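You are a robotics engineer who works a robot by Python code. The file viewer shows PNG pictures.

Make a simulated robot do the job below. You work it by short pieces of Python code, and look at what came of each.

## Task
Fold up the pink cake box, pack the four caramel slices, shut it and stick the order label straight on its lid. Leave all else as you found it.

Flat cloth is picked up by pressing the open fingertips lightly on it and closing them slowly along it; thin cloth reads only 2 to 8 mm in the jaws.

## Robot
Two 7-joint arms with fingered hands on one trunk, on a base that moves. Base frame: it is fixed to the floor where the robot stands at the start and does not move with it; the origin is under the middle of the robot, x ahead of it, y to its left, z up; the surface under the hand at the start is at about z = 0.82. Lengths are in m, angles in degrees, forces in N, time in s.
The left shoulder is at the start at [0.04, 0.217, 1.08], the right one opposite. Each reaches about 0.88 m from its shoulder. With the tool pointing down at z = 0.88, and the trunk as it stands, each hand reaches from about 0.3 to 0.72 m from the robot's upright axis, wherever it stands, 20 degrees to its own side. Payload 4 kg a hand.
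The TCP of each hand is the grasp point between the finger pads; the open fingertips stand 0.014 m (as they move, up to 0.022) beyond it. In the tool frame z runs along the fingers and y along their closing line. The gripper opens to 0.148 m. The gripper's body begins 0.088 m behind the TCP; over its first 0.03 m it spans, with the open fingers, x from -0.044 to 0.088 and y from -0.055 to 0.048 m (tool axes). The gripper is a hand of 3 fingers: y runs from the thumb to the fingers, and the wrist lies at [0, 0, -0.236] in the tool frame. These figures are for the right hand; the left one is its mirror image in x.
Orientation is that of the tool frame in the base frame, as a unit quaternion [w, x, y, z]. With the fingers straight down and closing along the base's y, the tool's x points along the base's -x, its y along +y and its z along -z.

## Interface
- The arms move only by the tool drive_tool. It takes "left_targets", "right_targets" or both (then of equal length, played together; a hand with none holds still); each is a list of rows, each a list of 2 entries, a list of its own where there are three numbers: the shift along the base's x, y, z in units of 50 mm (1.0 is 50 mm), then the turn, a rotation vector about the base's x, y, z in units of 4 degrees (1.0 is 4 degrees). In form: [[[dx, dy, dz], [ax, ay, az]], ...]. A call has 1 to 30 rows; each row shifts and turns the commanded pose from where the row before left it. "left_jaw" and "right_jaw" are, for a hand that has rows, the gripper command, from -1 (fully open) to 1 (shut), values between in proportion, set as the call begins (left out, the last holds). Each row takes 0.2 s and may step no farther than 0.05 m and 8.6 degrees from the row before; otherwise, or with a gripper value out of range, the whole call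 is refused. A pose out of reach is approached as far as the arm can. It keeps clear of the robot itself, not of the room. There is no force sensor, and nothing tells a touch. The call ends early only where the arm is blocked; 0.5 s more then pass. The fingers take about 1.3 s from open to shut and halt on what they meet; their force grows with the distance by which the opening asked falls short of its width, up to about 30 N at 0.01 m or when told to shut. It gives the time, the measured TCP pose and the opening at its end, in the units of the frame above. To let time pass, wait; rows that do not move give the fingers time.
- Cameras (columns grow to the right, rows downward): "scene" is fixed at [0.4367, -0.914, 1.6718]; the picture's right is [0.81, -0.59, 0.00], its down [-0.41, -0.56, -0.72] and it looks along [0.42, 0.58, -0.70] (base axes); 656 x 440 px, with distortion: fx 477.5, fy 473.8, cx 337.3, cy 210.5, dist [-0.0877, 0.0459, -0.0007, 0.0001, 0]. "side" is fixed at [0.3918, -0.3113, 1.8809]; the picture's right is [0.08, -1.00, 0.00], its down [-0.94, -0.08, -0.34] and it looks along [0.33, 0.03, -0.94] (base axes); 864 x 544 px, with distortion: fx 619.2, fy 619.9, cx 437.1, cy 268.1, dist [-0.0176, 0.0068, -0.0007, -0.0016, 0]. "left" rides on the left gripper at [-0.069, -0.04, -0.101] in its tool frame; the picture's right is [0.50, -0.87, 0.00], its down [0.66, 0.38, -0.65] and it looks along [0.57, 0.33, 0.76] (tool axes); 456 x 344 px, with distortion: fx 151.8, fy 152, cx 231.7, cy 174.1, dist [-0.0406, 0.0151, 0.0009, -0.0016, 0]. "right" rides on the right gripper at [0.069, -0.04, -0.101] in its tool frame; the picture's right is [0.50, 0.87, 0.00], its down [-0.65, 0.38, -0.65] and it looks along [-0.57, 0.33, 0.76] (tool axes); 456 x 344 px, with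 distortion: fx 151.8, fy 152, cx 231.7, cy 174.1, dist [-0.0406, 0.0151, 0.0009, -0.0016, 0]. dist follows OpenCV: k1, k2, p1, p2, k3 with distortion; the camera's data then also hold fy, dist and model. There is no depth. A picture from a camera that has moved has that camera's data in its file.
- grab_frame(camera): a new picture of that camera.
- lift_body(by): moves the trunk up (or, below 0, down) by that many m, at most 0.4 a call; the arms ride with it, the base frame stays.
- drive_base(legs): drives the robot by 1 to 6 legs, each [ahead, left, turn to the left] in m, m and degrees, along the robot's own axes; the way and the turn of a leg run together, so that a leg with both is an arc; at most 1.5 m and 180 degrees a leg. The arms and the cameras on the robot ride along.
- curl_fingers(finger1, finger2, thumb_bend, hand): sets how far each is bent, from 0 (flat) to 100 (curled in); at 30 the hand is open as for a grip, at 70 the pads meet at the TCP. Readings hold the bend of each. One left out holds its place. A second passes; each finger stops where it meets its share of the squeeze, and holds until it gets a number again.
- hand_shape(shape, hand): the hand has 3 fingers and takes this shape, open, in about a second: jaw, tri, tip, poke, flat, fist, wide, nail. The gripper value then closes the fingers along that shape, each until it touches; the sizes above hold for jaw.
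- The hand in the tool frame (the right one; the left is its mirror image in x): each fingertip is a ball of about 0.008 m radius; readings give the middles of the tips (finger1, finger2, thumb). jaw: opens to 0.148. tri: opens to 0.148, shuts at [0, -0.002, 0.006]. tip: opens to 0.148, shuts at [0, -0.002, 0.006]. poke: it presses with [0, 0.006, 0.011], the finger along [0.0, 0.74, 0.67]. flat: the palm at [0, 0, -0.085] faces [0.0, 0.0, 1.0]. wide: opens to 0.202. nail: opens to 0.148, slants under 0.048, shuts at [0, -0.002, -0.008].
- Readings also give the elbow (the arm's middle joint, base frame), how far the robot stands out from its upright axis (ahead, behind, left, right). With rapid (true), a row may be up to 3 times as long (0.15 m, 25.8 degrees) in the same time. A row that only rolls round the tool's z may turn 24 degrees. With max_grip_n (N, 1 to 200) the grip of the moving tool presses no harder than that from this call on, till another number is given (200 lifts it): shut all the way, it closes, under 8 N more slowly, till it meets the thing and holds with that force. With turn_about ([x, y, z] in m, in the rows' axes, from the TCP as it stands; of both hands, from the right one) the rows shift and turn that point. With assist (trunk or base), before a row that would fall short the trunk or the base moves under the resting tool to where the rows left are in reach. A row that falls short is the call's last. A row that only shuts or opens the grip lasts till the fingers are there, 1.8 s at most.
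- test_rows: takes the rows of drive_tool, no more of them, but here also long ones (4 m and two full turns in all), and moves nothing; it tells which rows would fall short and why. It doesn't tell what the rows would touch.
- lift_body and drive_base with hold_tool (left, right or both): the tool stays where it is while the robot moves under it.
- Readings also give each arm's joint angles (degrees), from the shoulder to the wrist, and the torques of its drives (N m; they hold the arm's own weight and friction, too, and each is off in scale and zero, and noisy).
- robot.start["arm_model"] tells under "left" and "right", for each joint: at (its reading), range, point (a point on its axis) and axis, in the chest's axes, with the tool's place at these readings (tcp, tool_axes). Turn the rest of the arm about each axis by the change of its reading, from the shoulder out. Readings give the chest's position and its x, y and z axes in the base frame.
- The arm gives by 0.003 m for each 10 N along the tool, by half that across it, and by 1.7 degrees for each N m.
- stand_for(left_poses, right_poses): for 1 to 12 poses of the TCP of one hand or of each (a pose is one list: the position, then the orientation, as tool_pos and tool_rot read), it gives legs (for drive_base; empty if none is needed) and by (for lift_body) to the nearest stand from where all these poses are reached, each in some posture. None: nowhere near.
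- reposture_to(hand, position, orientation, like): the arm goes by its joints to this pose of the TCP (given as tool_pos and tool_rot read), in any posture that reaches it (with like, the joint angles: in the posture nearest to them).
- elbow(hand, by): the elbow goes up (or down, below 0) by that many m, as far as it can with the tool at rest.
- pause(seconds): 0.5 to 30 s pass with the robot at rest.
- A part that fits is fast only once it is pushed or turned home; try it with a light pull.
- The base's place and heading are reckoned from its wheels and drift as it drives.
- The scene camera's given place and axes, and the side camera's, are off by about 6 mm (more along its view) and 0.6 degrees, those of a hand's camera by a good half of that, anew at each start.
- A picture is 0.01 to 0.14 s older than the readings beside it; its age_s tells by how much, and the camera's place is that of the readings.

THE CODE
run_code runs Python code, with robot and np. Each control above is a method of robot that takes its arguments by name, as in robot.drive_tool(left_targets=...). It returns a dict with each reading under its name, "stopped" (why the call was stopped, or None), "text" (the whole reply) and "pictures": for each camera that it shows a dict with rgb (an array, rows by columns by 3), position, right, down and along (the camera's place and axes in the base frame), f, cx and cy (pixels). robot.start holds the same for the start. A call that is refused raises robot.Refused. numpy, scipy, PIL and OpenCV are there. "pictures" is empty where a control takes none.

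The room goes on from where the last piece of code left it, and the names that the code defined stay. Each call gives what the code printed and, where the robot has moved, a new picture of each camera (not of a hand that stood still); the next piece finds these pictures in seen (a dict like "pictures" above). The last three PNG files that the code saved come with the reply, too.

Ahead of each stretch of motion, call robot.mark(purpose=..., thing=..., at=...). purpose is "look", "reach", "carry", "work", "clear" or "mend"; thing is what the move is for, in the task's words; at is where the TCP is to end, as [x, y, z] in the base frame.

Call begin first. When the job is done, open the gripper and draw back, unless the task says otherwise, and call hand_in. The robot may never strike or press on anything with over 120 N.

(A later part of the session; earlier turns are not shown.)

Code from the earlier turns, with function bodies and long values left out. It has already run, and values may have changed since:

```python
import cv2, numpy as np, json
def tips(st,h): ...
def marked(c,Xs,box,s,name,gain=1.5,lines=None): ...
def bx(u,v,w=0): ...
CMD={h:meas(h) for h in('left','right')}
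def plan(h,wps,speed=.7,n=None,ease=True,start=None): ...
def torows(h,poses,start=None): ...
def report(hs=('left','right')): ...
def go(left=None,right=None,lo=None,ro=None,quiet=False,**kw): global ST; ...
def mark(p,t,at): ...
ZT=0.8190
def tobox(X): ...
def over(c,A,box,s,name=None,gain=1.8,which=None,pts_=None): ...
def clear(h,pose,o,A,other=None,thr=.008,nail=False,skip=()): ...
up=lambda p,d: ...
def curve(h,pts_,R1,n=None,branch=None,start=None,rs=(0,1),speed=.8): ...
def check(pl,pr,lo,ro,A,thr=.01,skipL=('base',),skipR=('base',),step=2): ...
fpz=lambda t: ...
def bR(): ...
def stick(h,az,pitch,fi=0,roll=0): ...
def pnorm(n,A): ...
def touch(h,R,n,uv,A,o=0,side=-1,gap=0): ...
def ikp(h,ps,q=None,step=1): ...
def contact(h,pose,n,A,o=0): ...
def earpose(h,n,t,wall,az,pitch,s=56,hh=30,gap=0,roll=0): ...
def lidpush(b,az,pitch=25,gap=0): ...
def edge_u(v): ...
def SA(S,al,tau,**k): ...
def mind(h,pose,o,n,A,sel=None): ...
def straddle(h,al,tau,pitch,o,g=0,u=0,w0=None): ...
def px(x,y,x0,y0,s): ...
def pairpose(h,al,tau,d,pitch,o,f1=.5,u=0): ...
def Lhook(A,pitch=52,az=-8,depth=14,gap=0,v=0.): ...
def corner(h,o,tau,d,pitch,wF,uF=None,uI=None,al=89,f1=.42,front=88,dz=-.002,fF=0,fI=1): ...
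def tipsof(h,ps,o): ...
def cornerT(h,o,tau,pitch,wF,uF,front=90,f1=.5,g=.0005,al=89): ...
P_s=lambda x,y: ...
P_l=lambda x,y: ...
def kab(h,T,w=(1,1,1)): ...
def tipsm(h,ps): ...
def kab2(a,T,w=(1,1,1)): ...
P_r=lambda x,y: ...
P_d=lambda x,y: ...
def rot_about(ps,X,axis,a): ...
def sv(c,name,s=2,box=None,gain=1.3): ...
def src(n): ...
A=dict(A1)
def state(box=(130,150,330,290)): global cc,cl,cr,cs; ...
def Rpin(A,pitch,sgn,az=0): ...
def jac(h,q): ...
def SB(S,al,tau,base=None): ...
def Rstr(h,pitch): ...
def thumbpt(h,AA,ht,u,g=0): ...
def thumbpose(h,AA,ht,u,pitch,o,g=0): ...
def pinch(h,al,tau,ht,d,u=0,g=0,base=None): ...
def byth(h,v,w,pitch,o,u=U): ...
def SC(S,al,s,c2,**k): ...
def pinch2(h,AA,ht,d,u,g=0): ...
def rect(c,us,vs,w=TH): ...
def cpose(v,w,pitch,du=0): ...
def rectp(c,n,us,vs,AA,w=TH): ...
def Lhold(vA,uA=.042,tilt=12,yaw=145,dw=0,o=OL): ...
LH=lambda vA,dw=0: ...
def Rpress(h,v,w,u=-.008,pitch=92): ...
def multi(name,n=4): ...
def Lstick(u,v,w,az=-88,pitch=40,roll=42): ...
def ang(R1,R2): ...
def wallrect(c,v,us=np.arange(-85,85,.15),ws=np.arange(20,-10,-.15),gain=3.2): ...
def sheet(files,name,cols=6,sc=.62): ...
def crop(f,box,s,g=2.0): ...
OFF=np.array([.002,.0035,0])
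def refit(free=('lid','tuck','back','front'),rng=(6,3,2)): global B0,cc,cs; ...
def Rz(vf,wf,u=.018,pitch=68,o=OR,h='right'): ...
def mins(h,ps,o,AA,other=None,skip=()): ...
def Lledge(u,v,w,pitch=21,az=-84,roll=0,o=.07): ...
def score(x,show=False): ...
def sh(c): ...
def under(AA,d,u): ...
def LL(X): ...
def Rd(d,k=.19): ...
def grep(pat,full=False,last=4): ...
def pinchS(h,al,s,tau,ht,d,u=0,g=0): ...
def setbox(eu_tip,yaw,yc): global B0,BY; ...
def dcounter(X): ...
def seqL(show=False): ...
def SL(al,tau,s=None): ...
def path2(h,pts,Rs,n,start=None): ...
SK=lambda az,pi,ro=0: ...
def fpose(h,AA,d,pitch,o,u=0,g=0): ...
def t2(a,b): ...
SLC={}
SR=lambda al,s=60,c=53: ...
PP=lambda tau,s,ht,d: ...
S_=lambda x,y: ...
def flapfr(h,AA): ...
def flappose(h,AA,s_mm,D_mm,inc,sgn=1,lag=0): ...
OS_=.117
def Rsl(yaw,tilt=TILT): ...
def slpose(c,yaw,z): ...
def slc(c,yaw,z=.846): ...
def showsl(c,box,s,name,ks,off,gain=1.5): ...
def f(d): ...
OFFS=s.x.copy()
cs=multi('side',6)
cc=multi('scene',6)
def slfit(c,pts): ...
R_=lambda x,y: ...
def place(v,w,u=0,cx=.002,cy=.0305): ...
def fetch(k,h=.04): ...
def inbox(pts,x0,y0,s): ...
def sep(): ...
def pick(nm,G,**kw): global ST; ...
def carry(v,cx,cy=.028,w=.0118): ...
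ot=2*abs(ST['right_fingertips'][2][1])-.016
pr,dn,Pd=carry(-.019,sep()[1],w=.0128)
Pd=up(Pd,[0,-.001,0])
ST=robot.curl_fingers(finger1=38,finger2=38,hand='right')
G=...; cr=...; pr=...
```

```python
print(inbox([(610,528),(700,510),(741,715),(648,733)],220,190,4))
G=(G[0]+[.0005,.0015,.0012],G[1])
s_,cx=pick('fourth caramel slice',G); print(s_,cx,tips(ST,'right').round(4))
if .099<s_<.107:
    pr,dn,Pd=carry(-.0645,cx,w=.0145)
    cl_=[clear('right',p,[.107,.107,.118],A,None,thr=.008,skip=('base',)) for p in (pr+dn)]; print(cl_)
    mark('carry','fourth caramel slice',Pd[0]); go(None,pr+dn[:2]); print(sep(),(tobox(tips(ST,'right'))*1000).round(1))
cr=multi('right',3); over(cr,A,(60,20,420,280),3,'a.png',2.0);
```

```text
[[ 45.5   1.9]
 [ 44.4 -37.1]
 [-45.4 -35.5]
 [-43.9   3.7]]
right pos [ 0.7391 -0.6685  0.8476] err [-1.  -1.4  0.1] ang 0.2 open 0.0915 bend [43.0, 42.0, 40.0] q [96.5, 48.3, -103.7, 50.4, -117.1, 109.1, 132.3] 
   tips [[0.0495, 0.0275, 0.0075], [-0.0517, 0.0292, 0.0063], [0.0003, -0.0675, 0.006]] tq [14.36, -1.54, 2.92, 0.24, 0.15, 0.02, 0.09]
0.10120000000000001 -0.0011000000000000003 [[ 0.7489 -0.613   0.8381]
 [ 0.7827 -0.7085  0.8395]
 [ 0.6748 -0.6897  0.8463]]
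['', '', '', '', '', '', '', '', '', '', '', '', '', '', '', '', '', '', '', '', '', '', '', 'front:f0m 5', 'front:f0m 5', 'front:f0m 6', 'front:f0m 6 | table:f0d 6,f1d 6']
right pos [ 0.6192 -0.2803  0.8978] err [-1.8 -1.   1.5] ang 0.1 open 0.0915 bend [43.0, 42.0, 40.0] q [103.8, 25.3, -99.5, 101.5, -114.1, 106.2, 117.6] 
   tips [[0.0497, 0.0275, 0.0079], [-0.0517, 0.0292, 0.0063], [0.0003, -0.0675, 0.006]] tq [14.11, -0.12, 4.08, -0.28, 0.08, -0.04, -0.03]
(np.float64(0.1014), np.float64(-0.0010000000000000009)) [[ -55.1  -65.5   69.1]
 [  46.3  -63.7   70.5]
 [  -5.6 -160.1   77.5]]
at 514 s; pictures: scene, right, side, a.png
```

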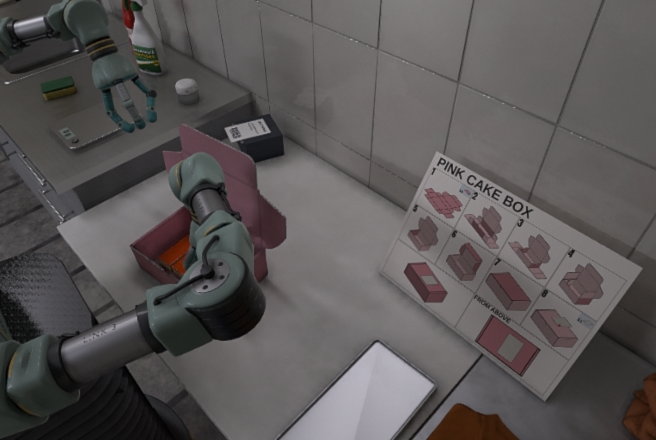

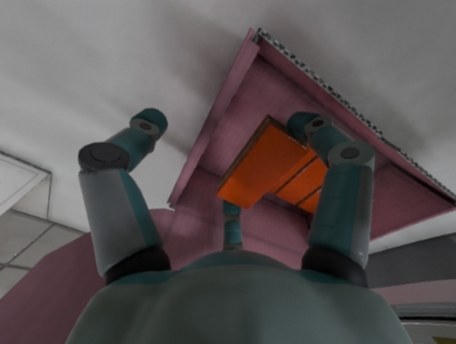

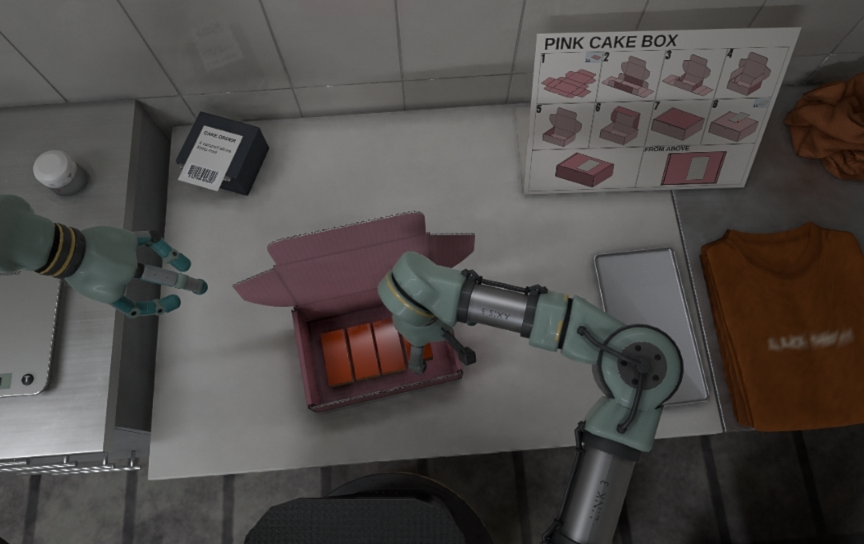

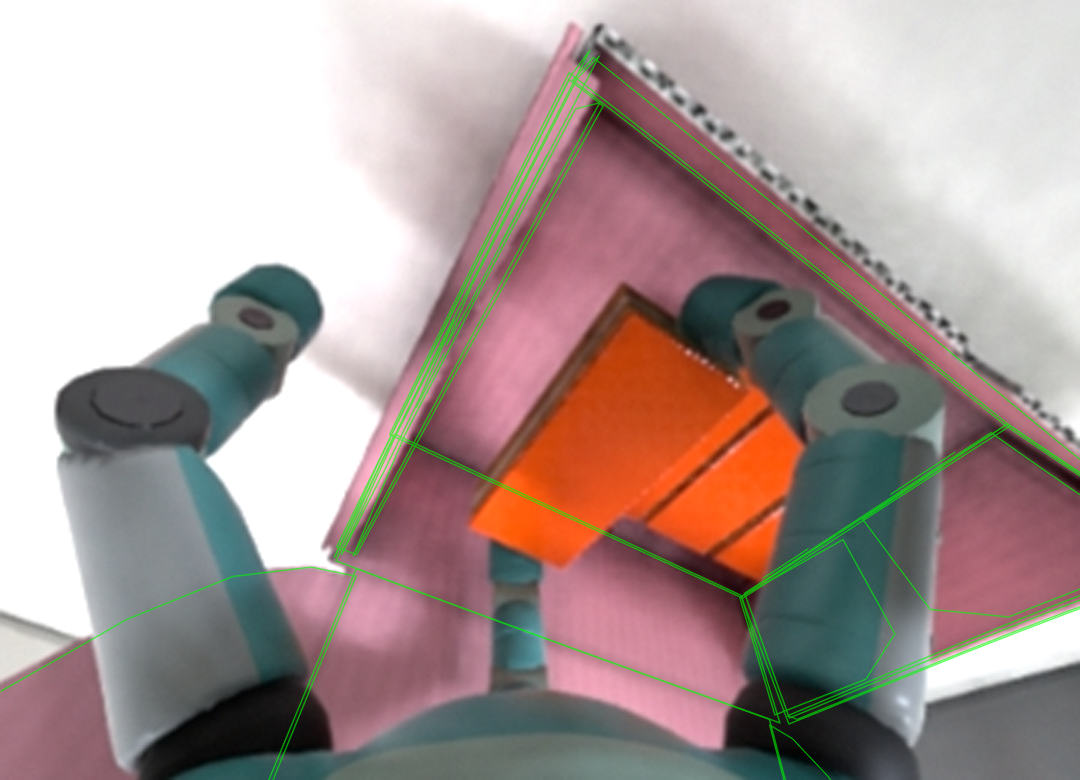

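```python
Pd=up(Pd,[.001,.002,0]); go(None,plan('right',[Pd],n=5)); print((tobox(tips(ST,'right'))*1000).round(1))
mark('clear','fourth caramel slice',Pd[0]+[0,0,.1])
go(None,[Pd]*2,ro=.116); print(sep())
if sep()[0]>.1055: go(None,plan('right',[up(Pd,[-.002,0,.10])],n=4))
refit(free=('lid','tuck','back')); cs=multi('side',4); over(sh(cs),A,(220,190,500,430),4,'b.png',1.8); cr=multi('right',3); over(cr,A,(60,20,420,280),3,'a.png',2.0)
print([(j['at'],j['range']) for j in robot.start['arm_model']['right']['joints']] if 'joints' in robot.start['arm_model']['right'] else robot.start['arm_model']['right'].keys())
```

```text
right pos [ 0.6231 -0.2772  0.8437] err [ 0.1 -0.6  2.3] ang 0.2 open 0.092 bend [43.0, 42.0, 40.0] q [97.9, 24.7, -101.0, 101.2, -117.9, 101.8, 120.6] 
   tips [[0.0497, 0.0275, 0.0079], [-0.0526, 0.0286, 0.007], [0.0003, -0.0675, 0.006]] tq [13.04, -0.18, 3.67, -0.17, 0.02, -0.11, 0.04]
[[ -50.5  -63.9   15. ]
 [  51.8  -62.4   15.8]
 [  -0.8 -158.4   23.2]]
right pos [ 0.6222 -0.2769  0.8422] err [-0.8 -0.3  0.8] ang 0.2 open 0.1153 bend [39.0, 39.0, 39.0] q [97.8, 24.7, -101.1, 101.2, -118.1, 101.8, 120.7] 
   tips [[0.057, 0.0319, 0.0067], [-0.0576, 0.032, 0.0055], [0.0003, -0.0675, 0.006]] tq [14.45, -0.6, 4.16, 0.05, 0.12, 0.04, 0.04]
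(np.float64(0.11460000000000001), np.float64(-0.0002999999999999982))
right pos [ 0.6184 -0.276   0.9455] err [-2.7  1.2  4.1] ang 0.3 open 0.1157 bend [39.0, 39.0, 39.0] q [108.8, 24.4, -98.0, 99.1, -111.0, 110.5, 114.0] 
   tips [[0.0574, 0.0331, 0.0058], [-0.0566, 0.0332, 0.006], [0.0003, -0.0675, 0.006]] tq [14.47, -0.95, 4.03, -1.05, 0.18, 0.07, 0.03]
fit 615 rms 0.86 [ 0.5934 -0.1935 17.9037 -1.5311  0.9792 86.0723] ('lid', 'tuck', 'back')
dict_keys(['at', 'range', 'point', 'axis', 'slides', 'tcp', 'tool_axes'])
at 518 s; pictures: scene, right, side, b.png, a.png
```

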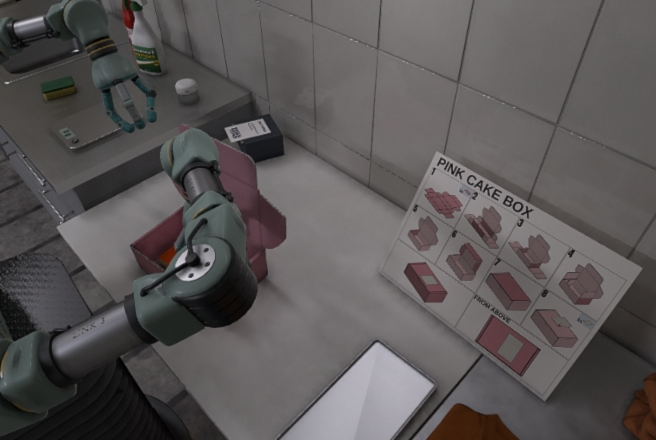

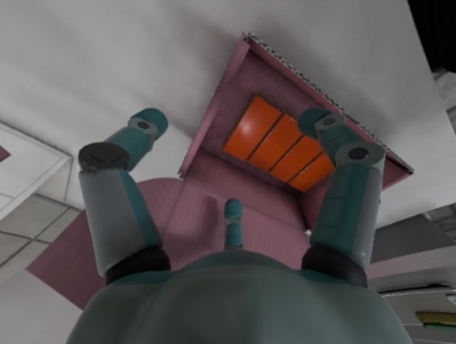

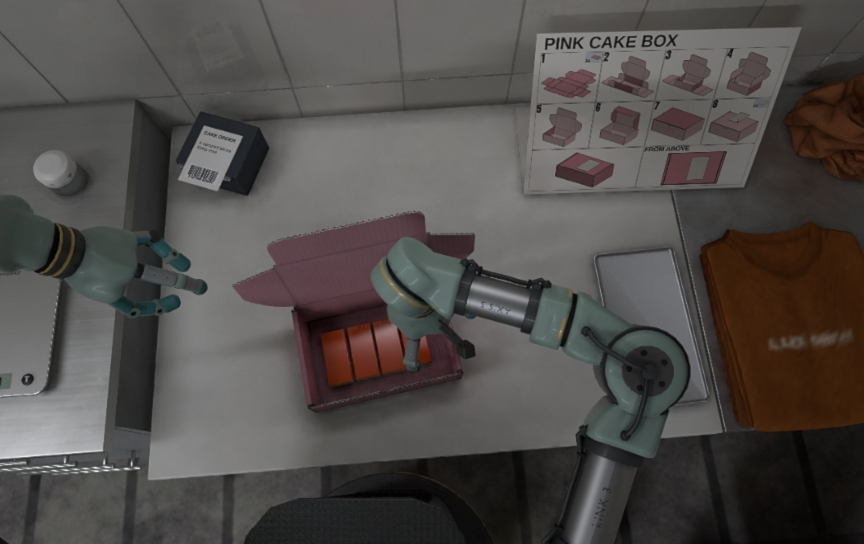

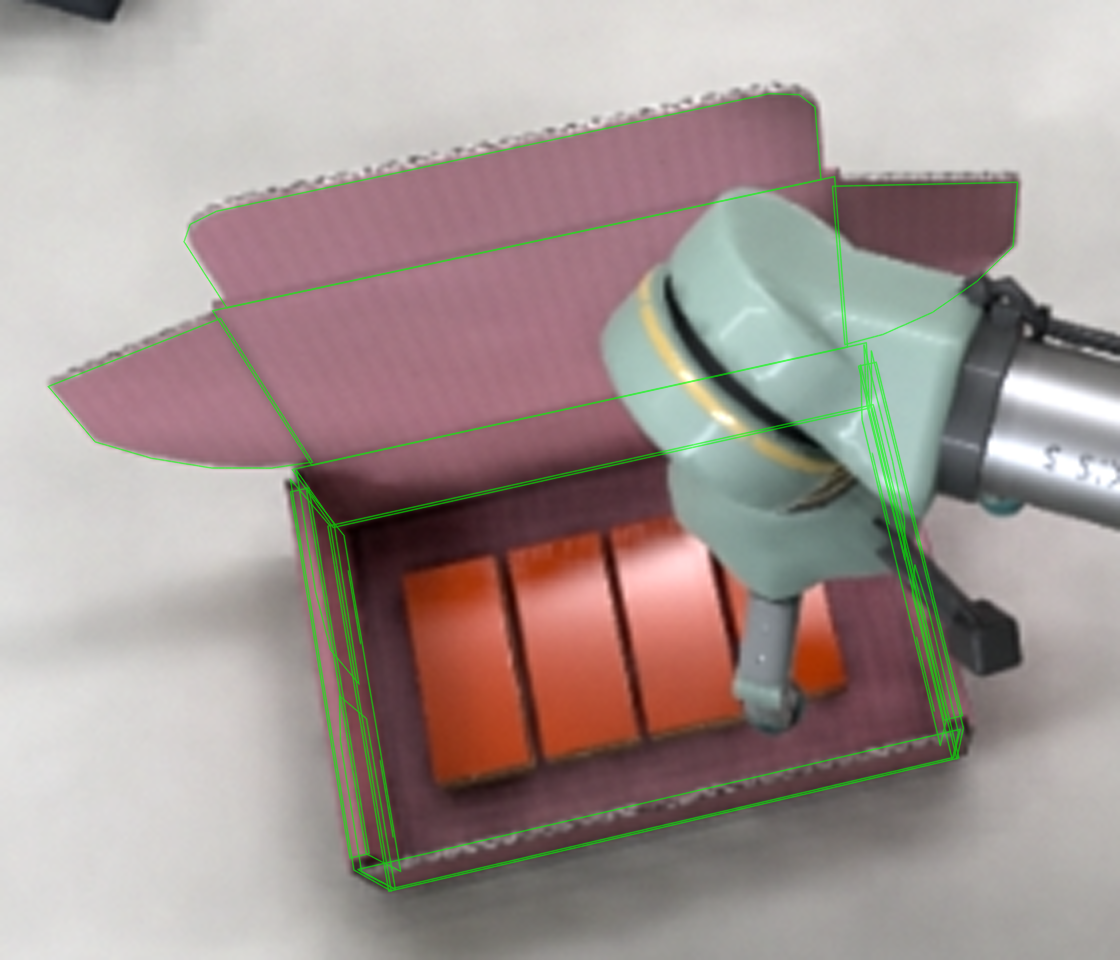

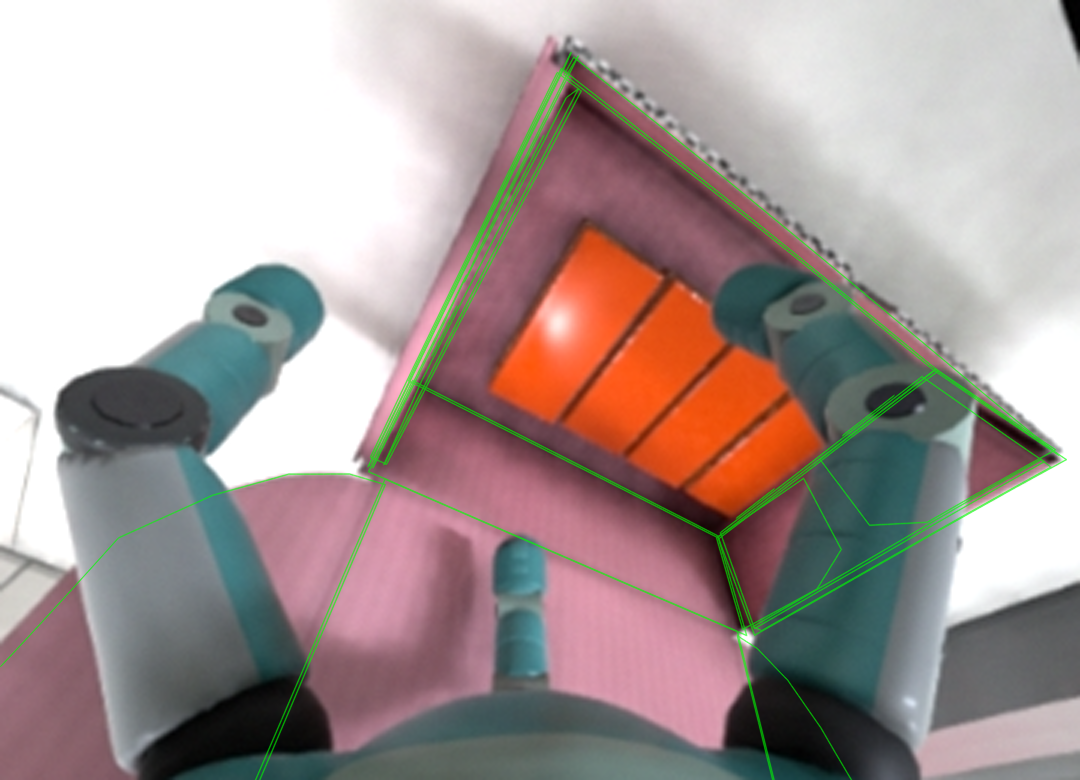

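```python
B0=np.array([.5937,-.1943,ZT])+OFF; BY=18.04; A.update(lid=-1.9,back=86.3,tuck=1.,flapR=1,flapL=0); Ab=dict(A)
print(robot.start['arm_model']['right']['range'])
OL=bR()@[0,-.003,0]   # left arm sees the box 3 mm further right
def FP(h,t,lag=0,s=112,D=48,inc=30,AA=None):
    p,R=flappose(h,dict(AA or A,flapL=t,flapR=t),s,D,inc,1,lag); return (p+(OL if h=='left' else 0),R)
GL,GR=FP('left',0),FP('right',1)
back=lambda p,d:(p[0]-d*p[1][:,2],p[1])
pr=curve('right',[bx(-.012,-.14,.165),bx(.02,-.20,.225),back(GR,.055)[0]+bR()@[-.003,0,0],back(GR,.034)[0]],GR[1],speed=.85,rs=(0,.85))
pl=plan('left',[back(GL,.034)],n=6); pl=[CMD['left']]*(len(pr)-6)+pl
print(len(pr))
for i,p in enumerate(pr): print((tobox(p[0])*1000).round(),clear('right',p,max(.04,.116-.02*i),A,None,thr=.012))
TH_=[(t,min(15,t*.17)) for t in np.linspace(0,106,17)[1:]]
fl=[FP('left',t,l) for t,l in TH_]; fr=[FP('right',t,l) for t,l in TH_]
check(fl,fr,.002,.002,lambda i:dict(A,flapL=TH_[i][0],flapR=TH_[i][0]),thr=.015,skipL=('flapL',),skipR=('flapR',),step=3)
print([q for q,e in ikp('right',pr+[GR]+fr)][::6]); print([q for q,e in ikp('left',[GL]+fl)][::4])
print(robot.test_rows(right_targets=torows('right',pr+[GR]+fr[1::2]))['text'][:200]); print(robot.test_rows(left_targets=torows('left',[GL]+fl))['text'][:200])
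```

```text
[[-66.0, 170.0], [-23.0, 147.0], [-147.0, 147.0], [2.0, 144.0], [-164.0, 164.0], [-164.0, 164.0], [-172.0, 172.0]]
16
[ -5. -98. 129.] 
[  -7. -108.  136.] 
[ -10. -119.  145.] 
[ -11. -130.  156.] 
[ -12. -142.  167.] 
[ -10. -158.  182.] 
[  -3. -175.  199.] 
[   7. -190.  214.] 
[  19. -200.  225.] 
[  38. -202.  231.] 
[  63. -200.  237.] 
[  83. -196.  240.] 
[  94. -191.  242.] 
[  96. -186.  240.] 
[  96. -182.  232.] 
[  96. -179.  224.] 
[array([ 109.,   27.,  -98.,   98., -109.,  109.,  105.]), array([114.,  38., -98.,  86., -96., 113.,  43.]), array([ 111.,   18., -108.,   28.,  -91.,  136.,  -41.]), array([106.,  30., -95.,  60., -86., 109.,  -4.]), array([108.,  40., -91.,  91., -95.,  89.,  57.]), array([ 113.,   35.,  -94.,  105., -113.,   91.,  109.])]
[array([ 118.,   44., -108.,   90.,  -73.,   83.,   30.]), array([ 124.,   47., -111.,  106.,  -81.,   71.,   70.]), array([ 130.,   42., -115.,  116.,  -93.,   68.,  109.]), array([ 134.,   32., -117.,  118., -101.,   73.,  140.]), array([ 134.,   19., -118.,  111., -102.,   83.,  163.])]
every row is in reach
right fingertips at the last pose, as now bent (base frame): [[0.612, -0.251, 0.99], [0.712, -0.22, 1.037], [0.691, -0.331, 1.014]]
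every row is in reach
left fingertips at the last pose, as now bent (base frame): [[0.597, -0.108, 1.003], [0.638, -0.094, 1.023], [0.604, -0.061, 1.013]]
at 518 s; pictures: scene, side
```

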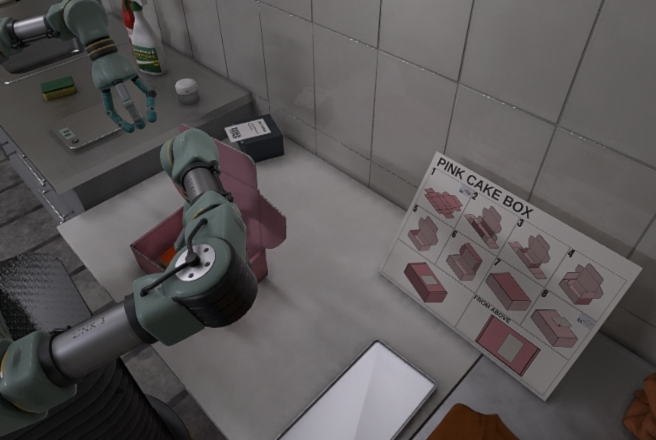

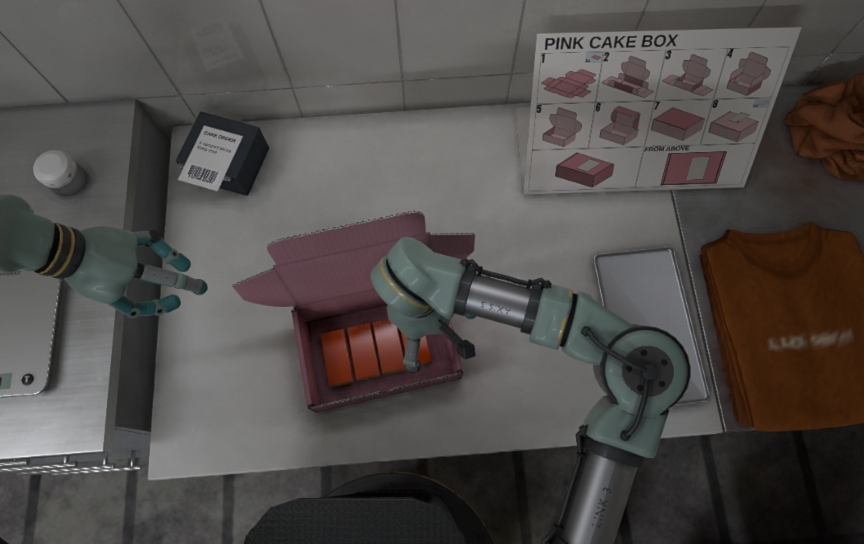

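```python
pr=curve('right',[bx(-.012,-.14,.165),bx(.02,-.198,.218),back(GR,.046)[0]+bR()@[-.004,0,0],back(GR,.034)[0]],GR[1],speed=.85,rs=(0,.85))
for i,p in enumerate(pr):
    s=clear('right',p,max(.04,.116-.02*i),A,None,thr=.010)
    if s: print(i,s)
pl=plan('left',[back(GL,.034)],n=6); pl=[CMD['left']]*(len(pr)-6)+pl
mark('reach','side flaps of the cake box lid',GR[0])
go(pl,pr,lo=.04,ro=.04,max_grip_n=8); state(); cr=multi('right',3); cl=multi('left',3)
over(cr,A,(120,40,360,280),4,'a.png',2.0); over(cl,A,(100,40,340,280),4,'b.png',2.0); over(sh(cs),A,(170,150,570,430),3,'c.png',1.8);
```

```text
left pos [0.6312 0.0073 1.0428] err [-2.5  0.6 -0.1] ang 0.3 open 0.04 bend [60.0, 59.0, 59.0] q [120.8, 46.5, -107.8, 89.3, -73.0, 88.0, 27.4] 
   tips [[-0.0247, 0.0136, 0.0055], [0.0236, 0.0141, 0.0062], [-0.0005, -0.0276, 0.0069]] tq [14.86, -2.59, 6.35, -0.3, 0.57, -0.29, -0.06]
right pos [ 0.7407 -0.3322  1.0446] err [-1.8 -1.   1.6] ang 0.1 open 0.0389 bend [59.0, 59.0, 60.0] q [109.6, 22.0, -102.3, 39.5, -89.2, 127.4, -33.1] 
   tips [[0.0238, 0.0138, 0.0061], [-0.0241, 0.0138, 0.0061], [0.0, -0.0281, 0.0066]] tq [16.17, -1.07, 2.81, -0.22, 0.54, 0.08, 0.08]
L [[79.9, 195.9, 208.0], [81.7, 153.9, 231.7], [122.0, 174.3, 215.0]] [60.0, 59.0, 59.0]
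R [[78.3, -196.6, 209.9], [81.4, -155.2, 233.7], [121.5, -176.5, 217.1]] [59.0, 59.0, 60.0]
at 523 s; pictures: scene, right, left, side, a.png, b.png, c.png
```

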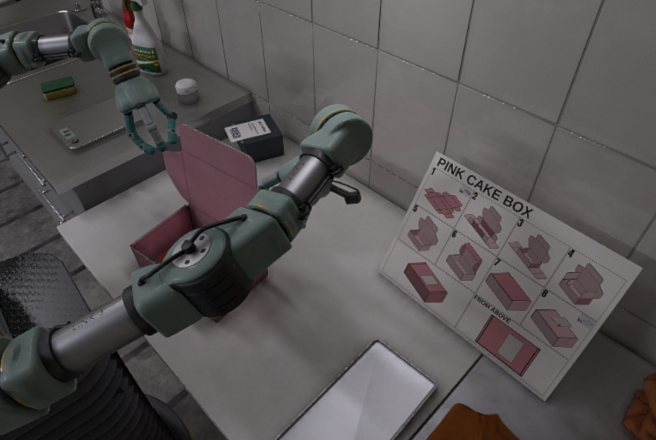

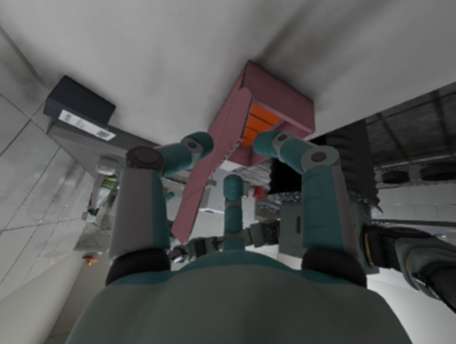

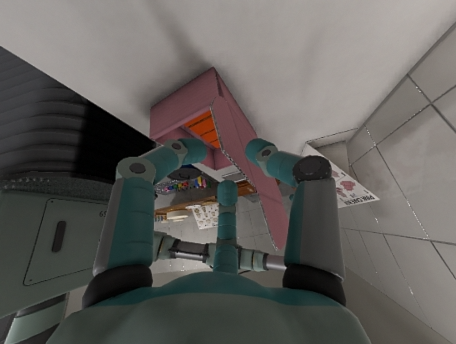

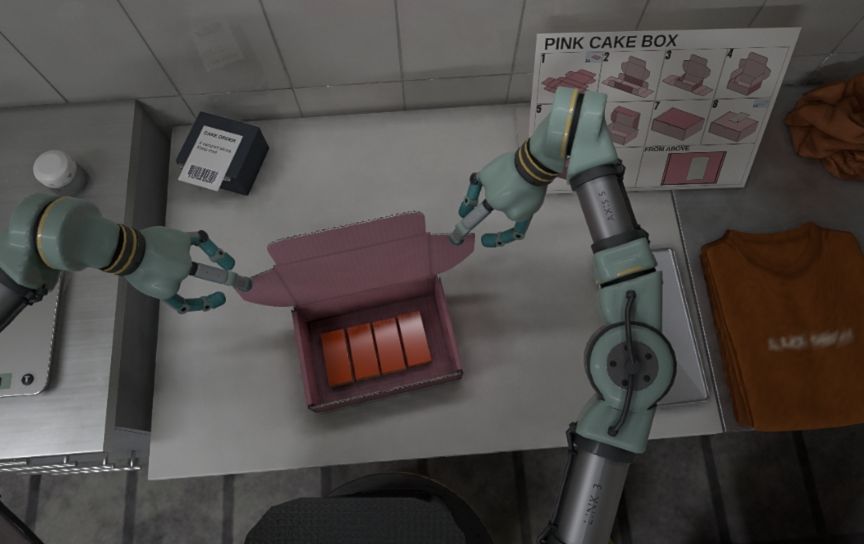

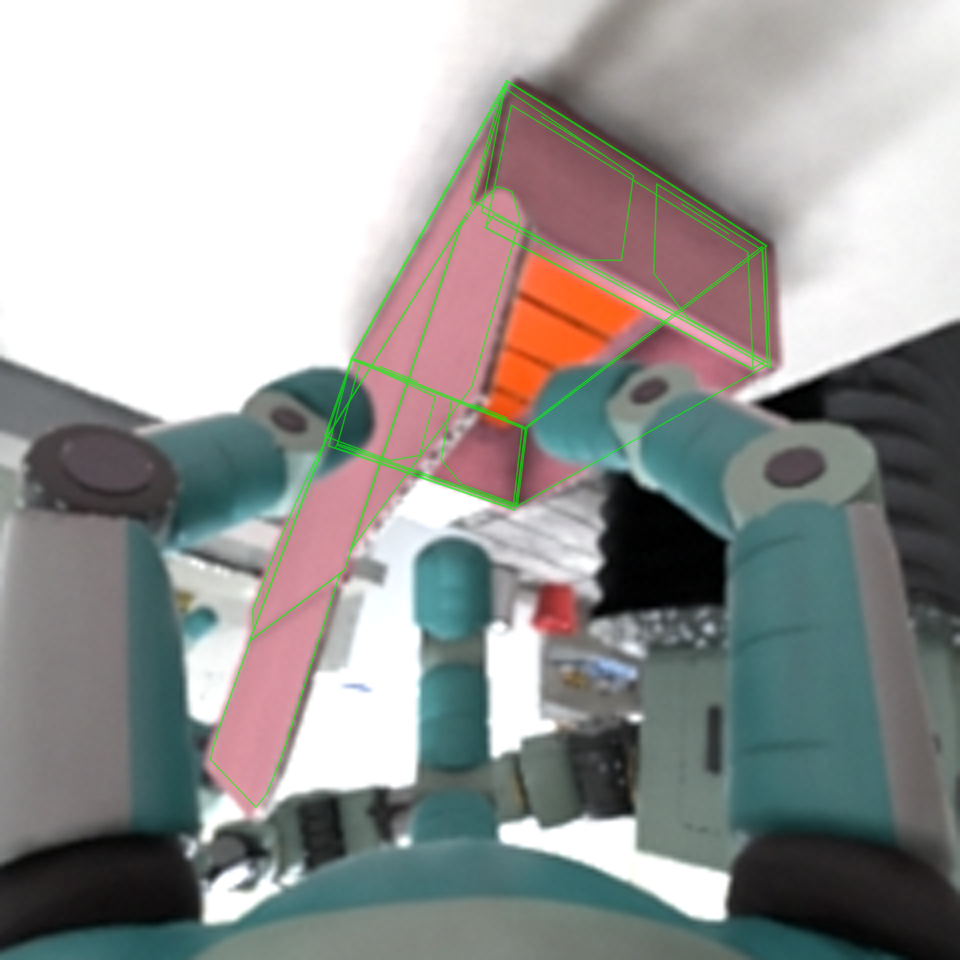

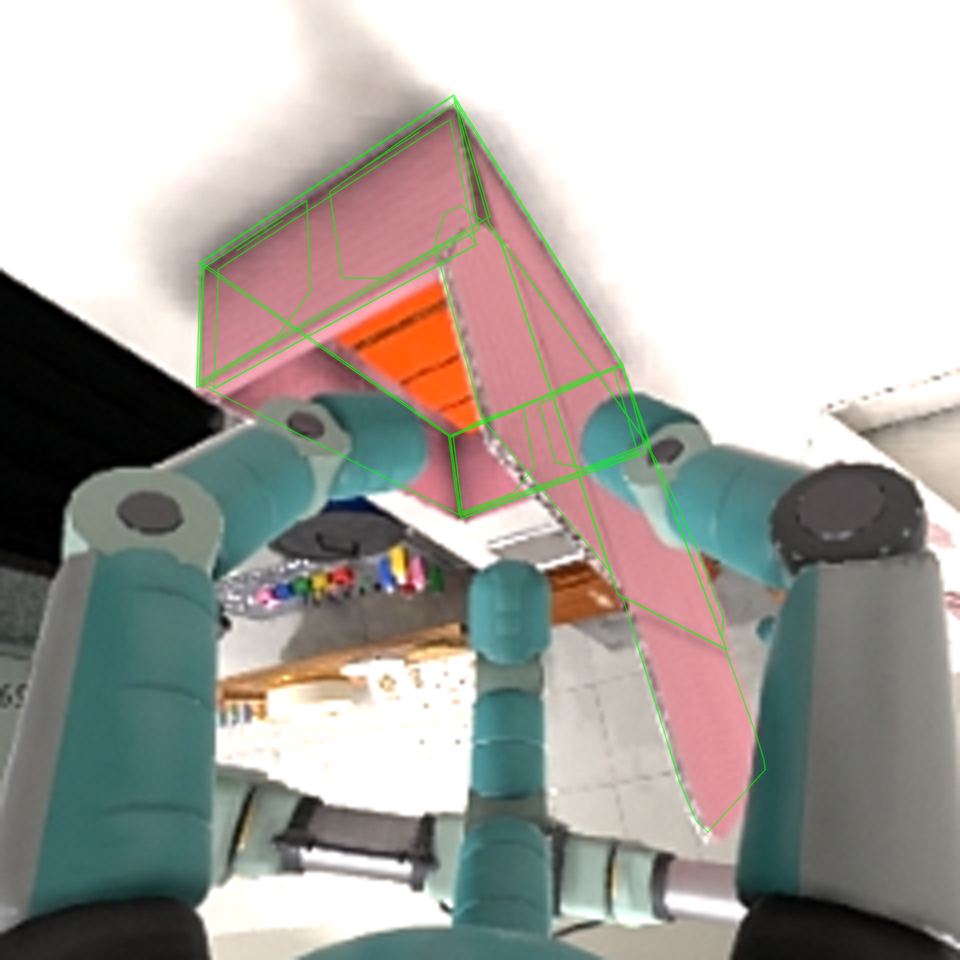

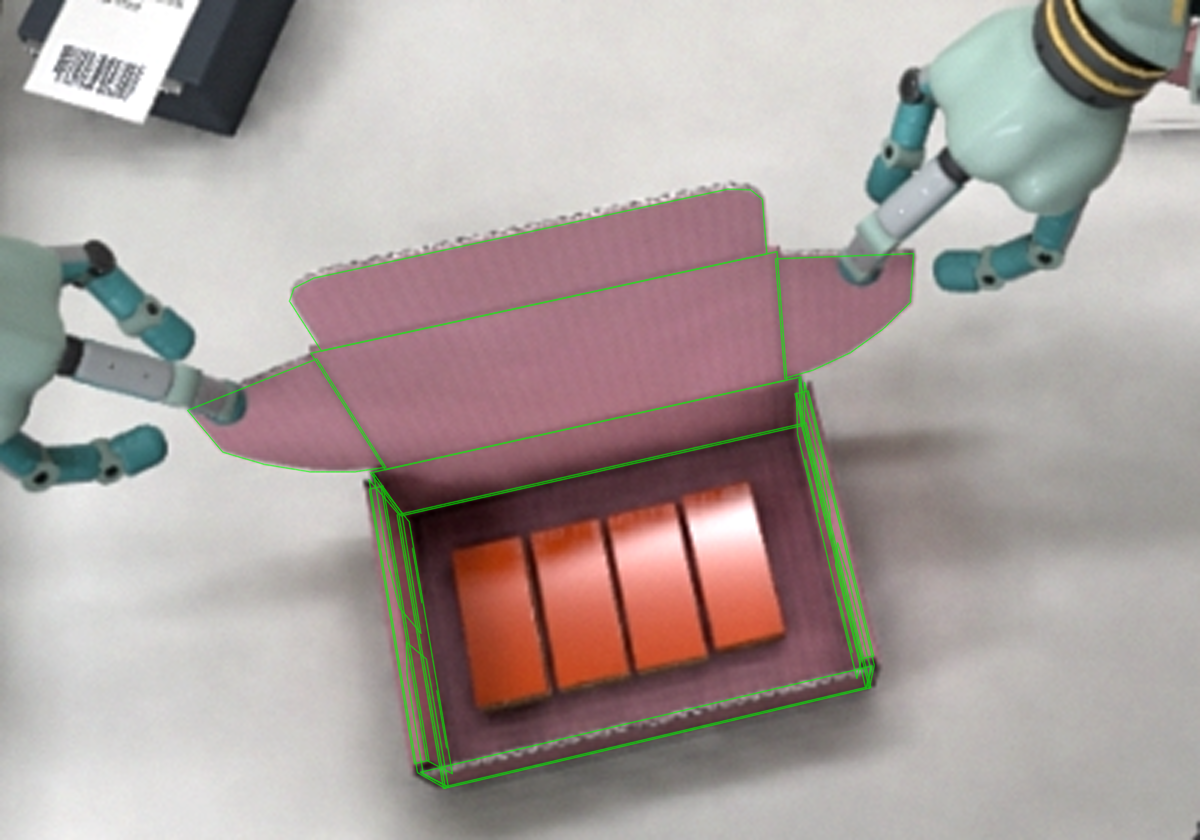

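```python
OL=bR()@[0,-.004,0]; GL=FP('left',0)
go(plan('left',[GL],n=4),plan('right',[GR],n=4),quiet=True)
mark('work','side flaps of the cake box lid (pinch and fold in)',FP('right',106,15)[0])
go([GL]*4,[GR]*4,lo=0,ro=0,max_grip_n=8); state()
over(sh(cs),A,(170,150,570,430),3,'c.png',1.8); marked(cr,None,(150,80,330,260),5,'a.png',2.0);
```

```text
left pos [ 0.6361 -0.0095  1.0138] err [-0.4  1.8  0.2] ang 0.3 open 0.0024 bend [70.0, 70.0, 69.0] q [117.5, 45.7, -107.3, 92.1, -73.6, 82.6, 31.5] 
   tips [[-0.0057, 0.0053, 0.0051], [0.0059, 0.0051, 0.0055], [-0.0006, -0.0085, 0.006]] tq [15.31, -1.79, 6.57, -0.25, 0.61, -0.31, -0.06]
right pos [ 0.7326 -0.3166  1.0159] err [-2.2 -0.8  2.2] ang 0.2 open 0.0023 bend [70.0, 70.0, 69.0] q [106.5, 24.9, -98.2, 49.2, -87.7, 118.8, -22.9] 
   tips [[0.0054, 0.0047, 0.0058], [-0.0071, 0.0051, 0.005], [-0.0001, -0.0096, 0.0062]] tq [16.8, -0.77, 3.34, -0.56, 0.51, 0.12, 0.05]
L [[88.6, 162.2, 188.1], [89.3, 152.0, 193.5], [102.5, 157.4, 188.5]] [70.0, 70.0, 69.0]
R [[85.7, -163.7, 189.7], [86.2, -153.3, 196.6], [100.3, -159.0, 190.7]] [70.0, 70.0, 69.0]
at 527 s; pictures: scene, right, left, side, c.png, a.png
```

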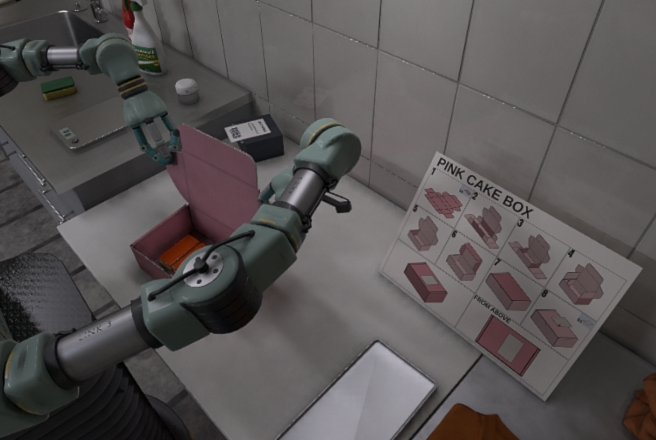

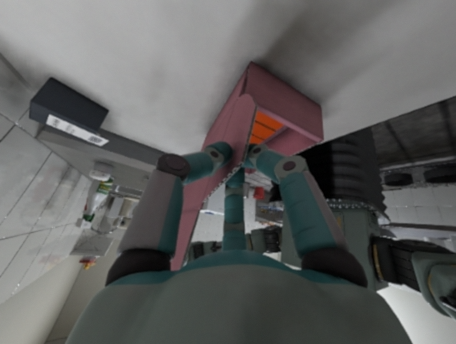

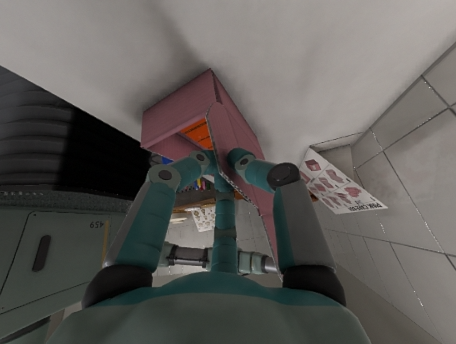

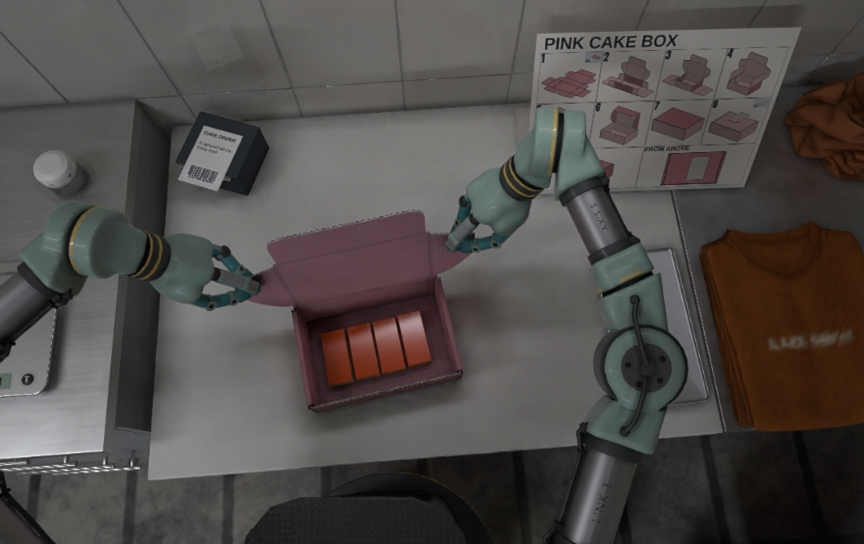

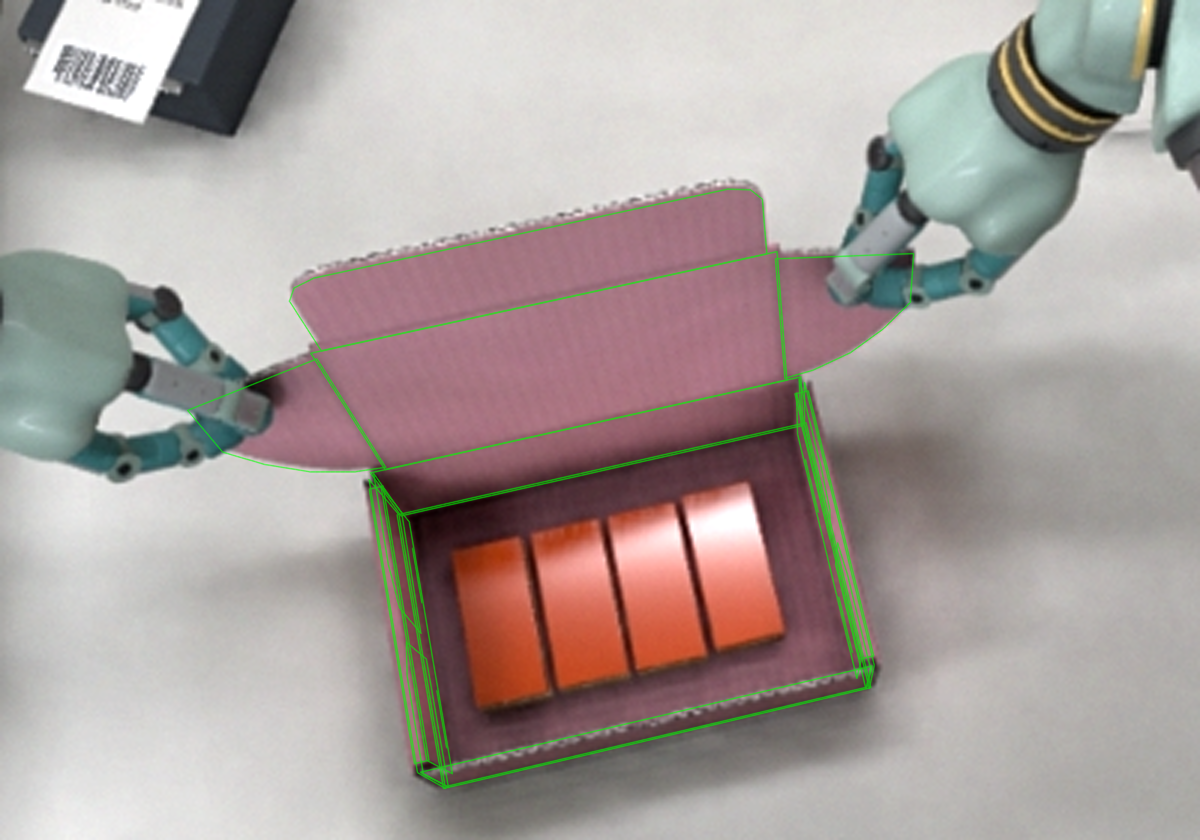

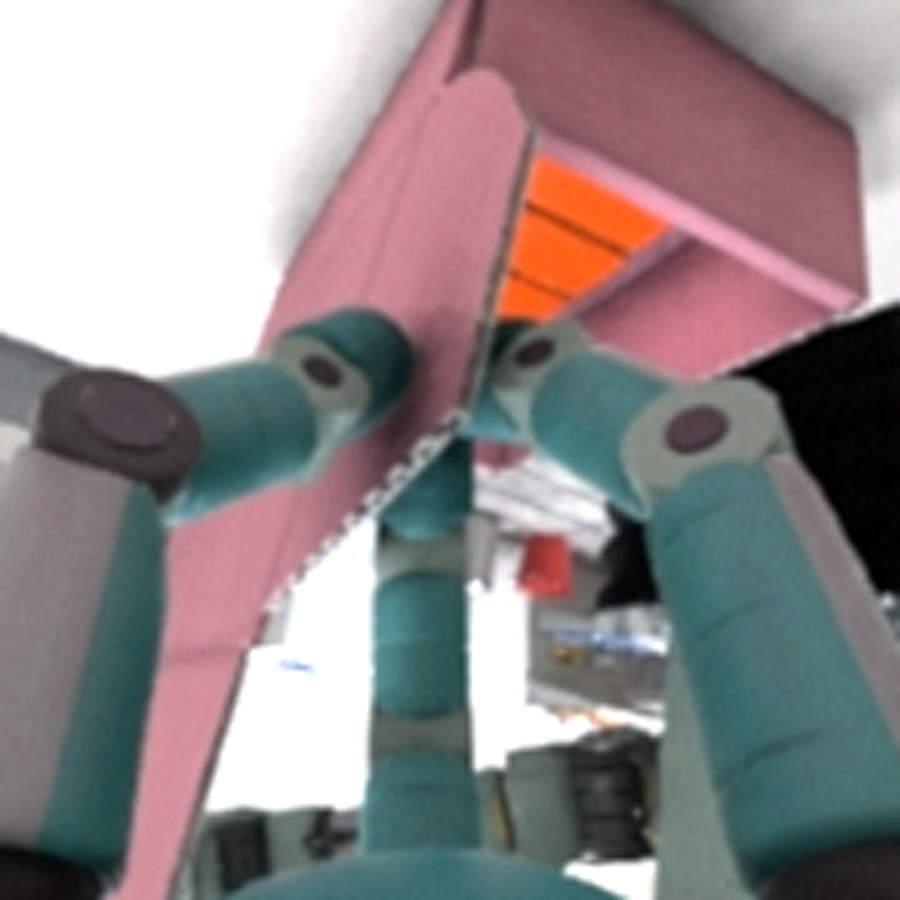

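```python
fl=[FP('left',t,l) for t,l in TH_]; fr=[FP('right',t,l) for t,l in TH_]
go(fl[:10],fr[:10]); state(); t=TH_[9][0]; AA=dict(A,flapL=t,flapR=t); print(t)
over(sh(cs),AA,(170,150,570,430),3,'c.png',1.8); over(sh(cc),AA,(100,100,320,330),4.5,'b.png',1.8); over(cr,AA,(120,40,360,300),3.5,'a.png',2.0);
```

```text
left pos [ 0.6012 -0.0547  1.0183] err [-2.   0.7  0.3] ang 0.4 open 0.0028 bend [71.0, 71.0, 69.0] q [131.4, 38.9, -113.8, 119.4, -100.4, 72.5, 126.9] 
   tips [[-0.0063, 0.004, 0.0048], [0.005, 0.0045, 0.0057], [0.0011, -0.0093, 0.0059]] tq [12.19, -3.89, 6.03, -1.54, 0.05, -1.19, -0.08]
right pos [ 0.6814 -0.304   1.0198] err [-1.4 -4.4  1.8] ang 0.4 open 0.0026 bend [71.0, 71.0, 69.0] q [108.7, 41.1, -89.0, 99.5, -102.4, 89.1, 76.8] 
   tips [[0.005, 0.0049, 0.0049], [-0.0063, 0.0033, 0.0043], [0.0003, -0.0114, 0.0072]] tq [13.51, -3.37, 5.46, 0.41, 0.62, -0.58, 0.02]
L [[41.9, 126.2, 192.5], [50.5, 119.9, 196.5], [55.4, 133.1, 194.0]] [71.0, 71.0, 69.0]
R [[41.5, -131.2, 194.5], [50.7, -127.1, 199.8], [55.0, -141.6, 193.5]] [71.0, 71.0, 69.0]
66.25
at 529 s; pictures: scene, right, left, side, c.png, b.png, a.png
```

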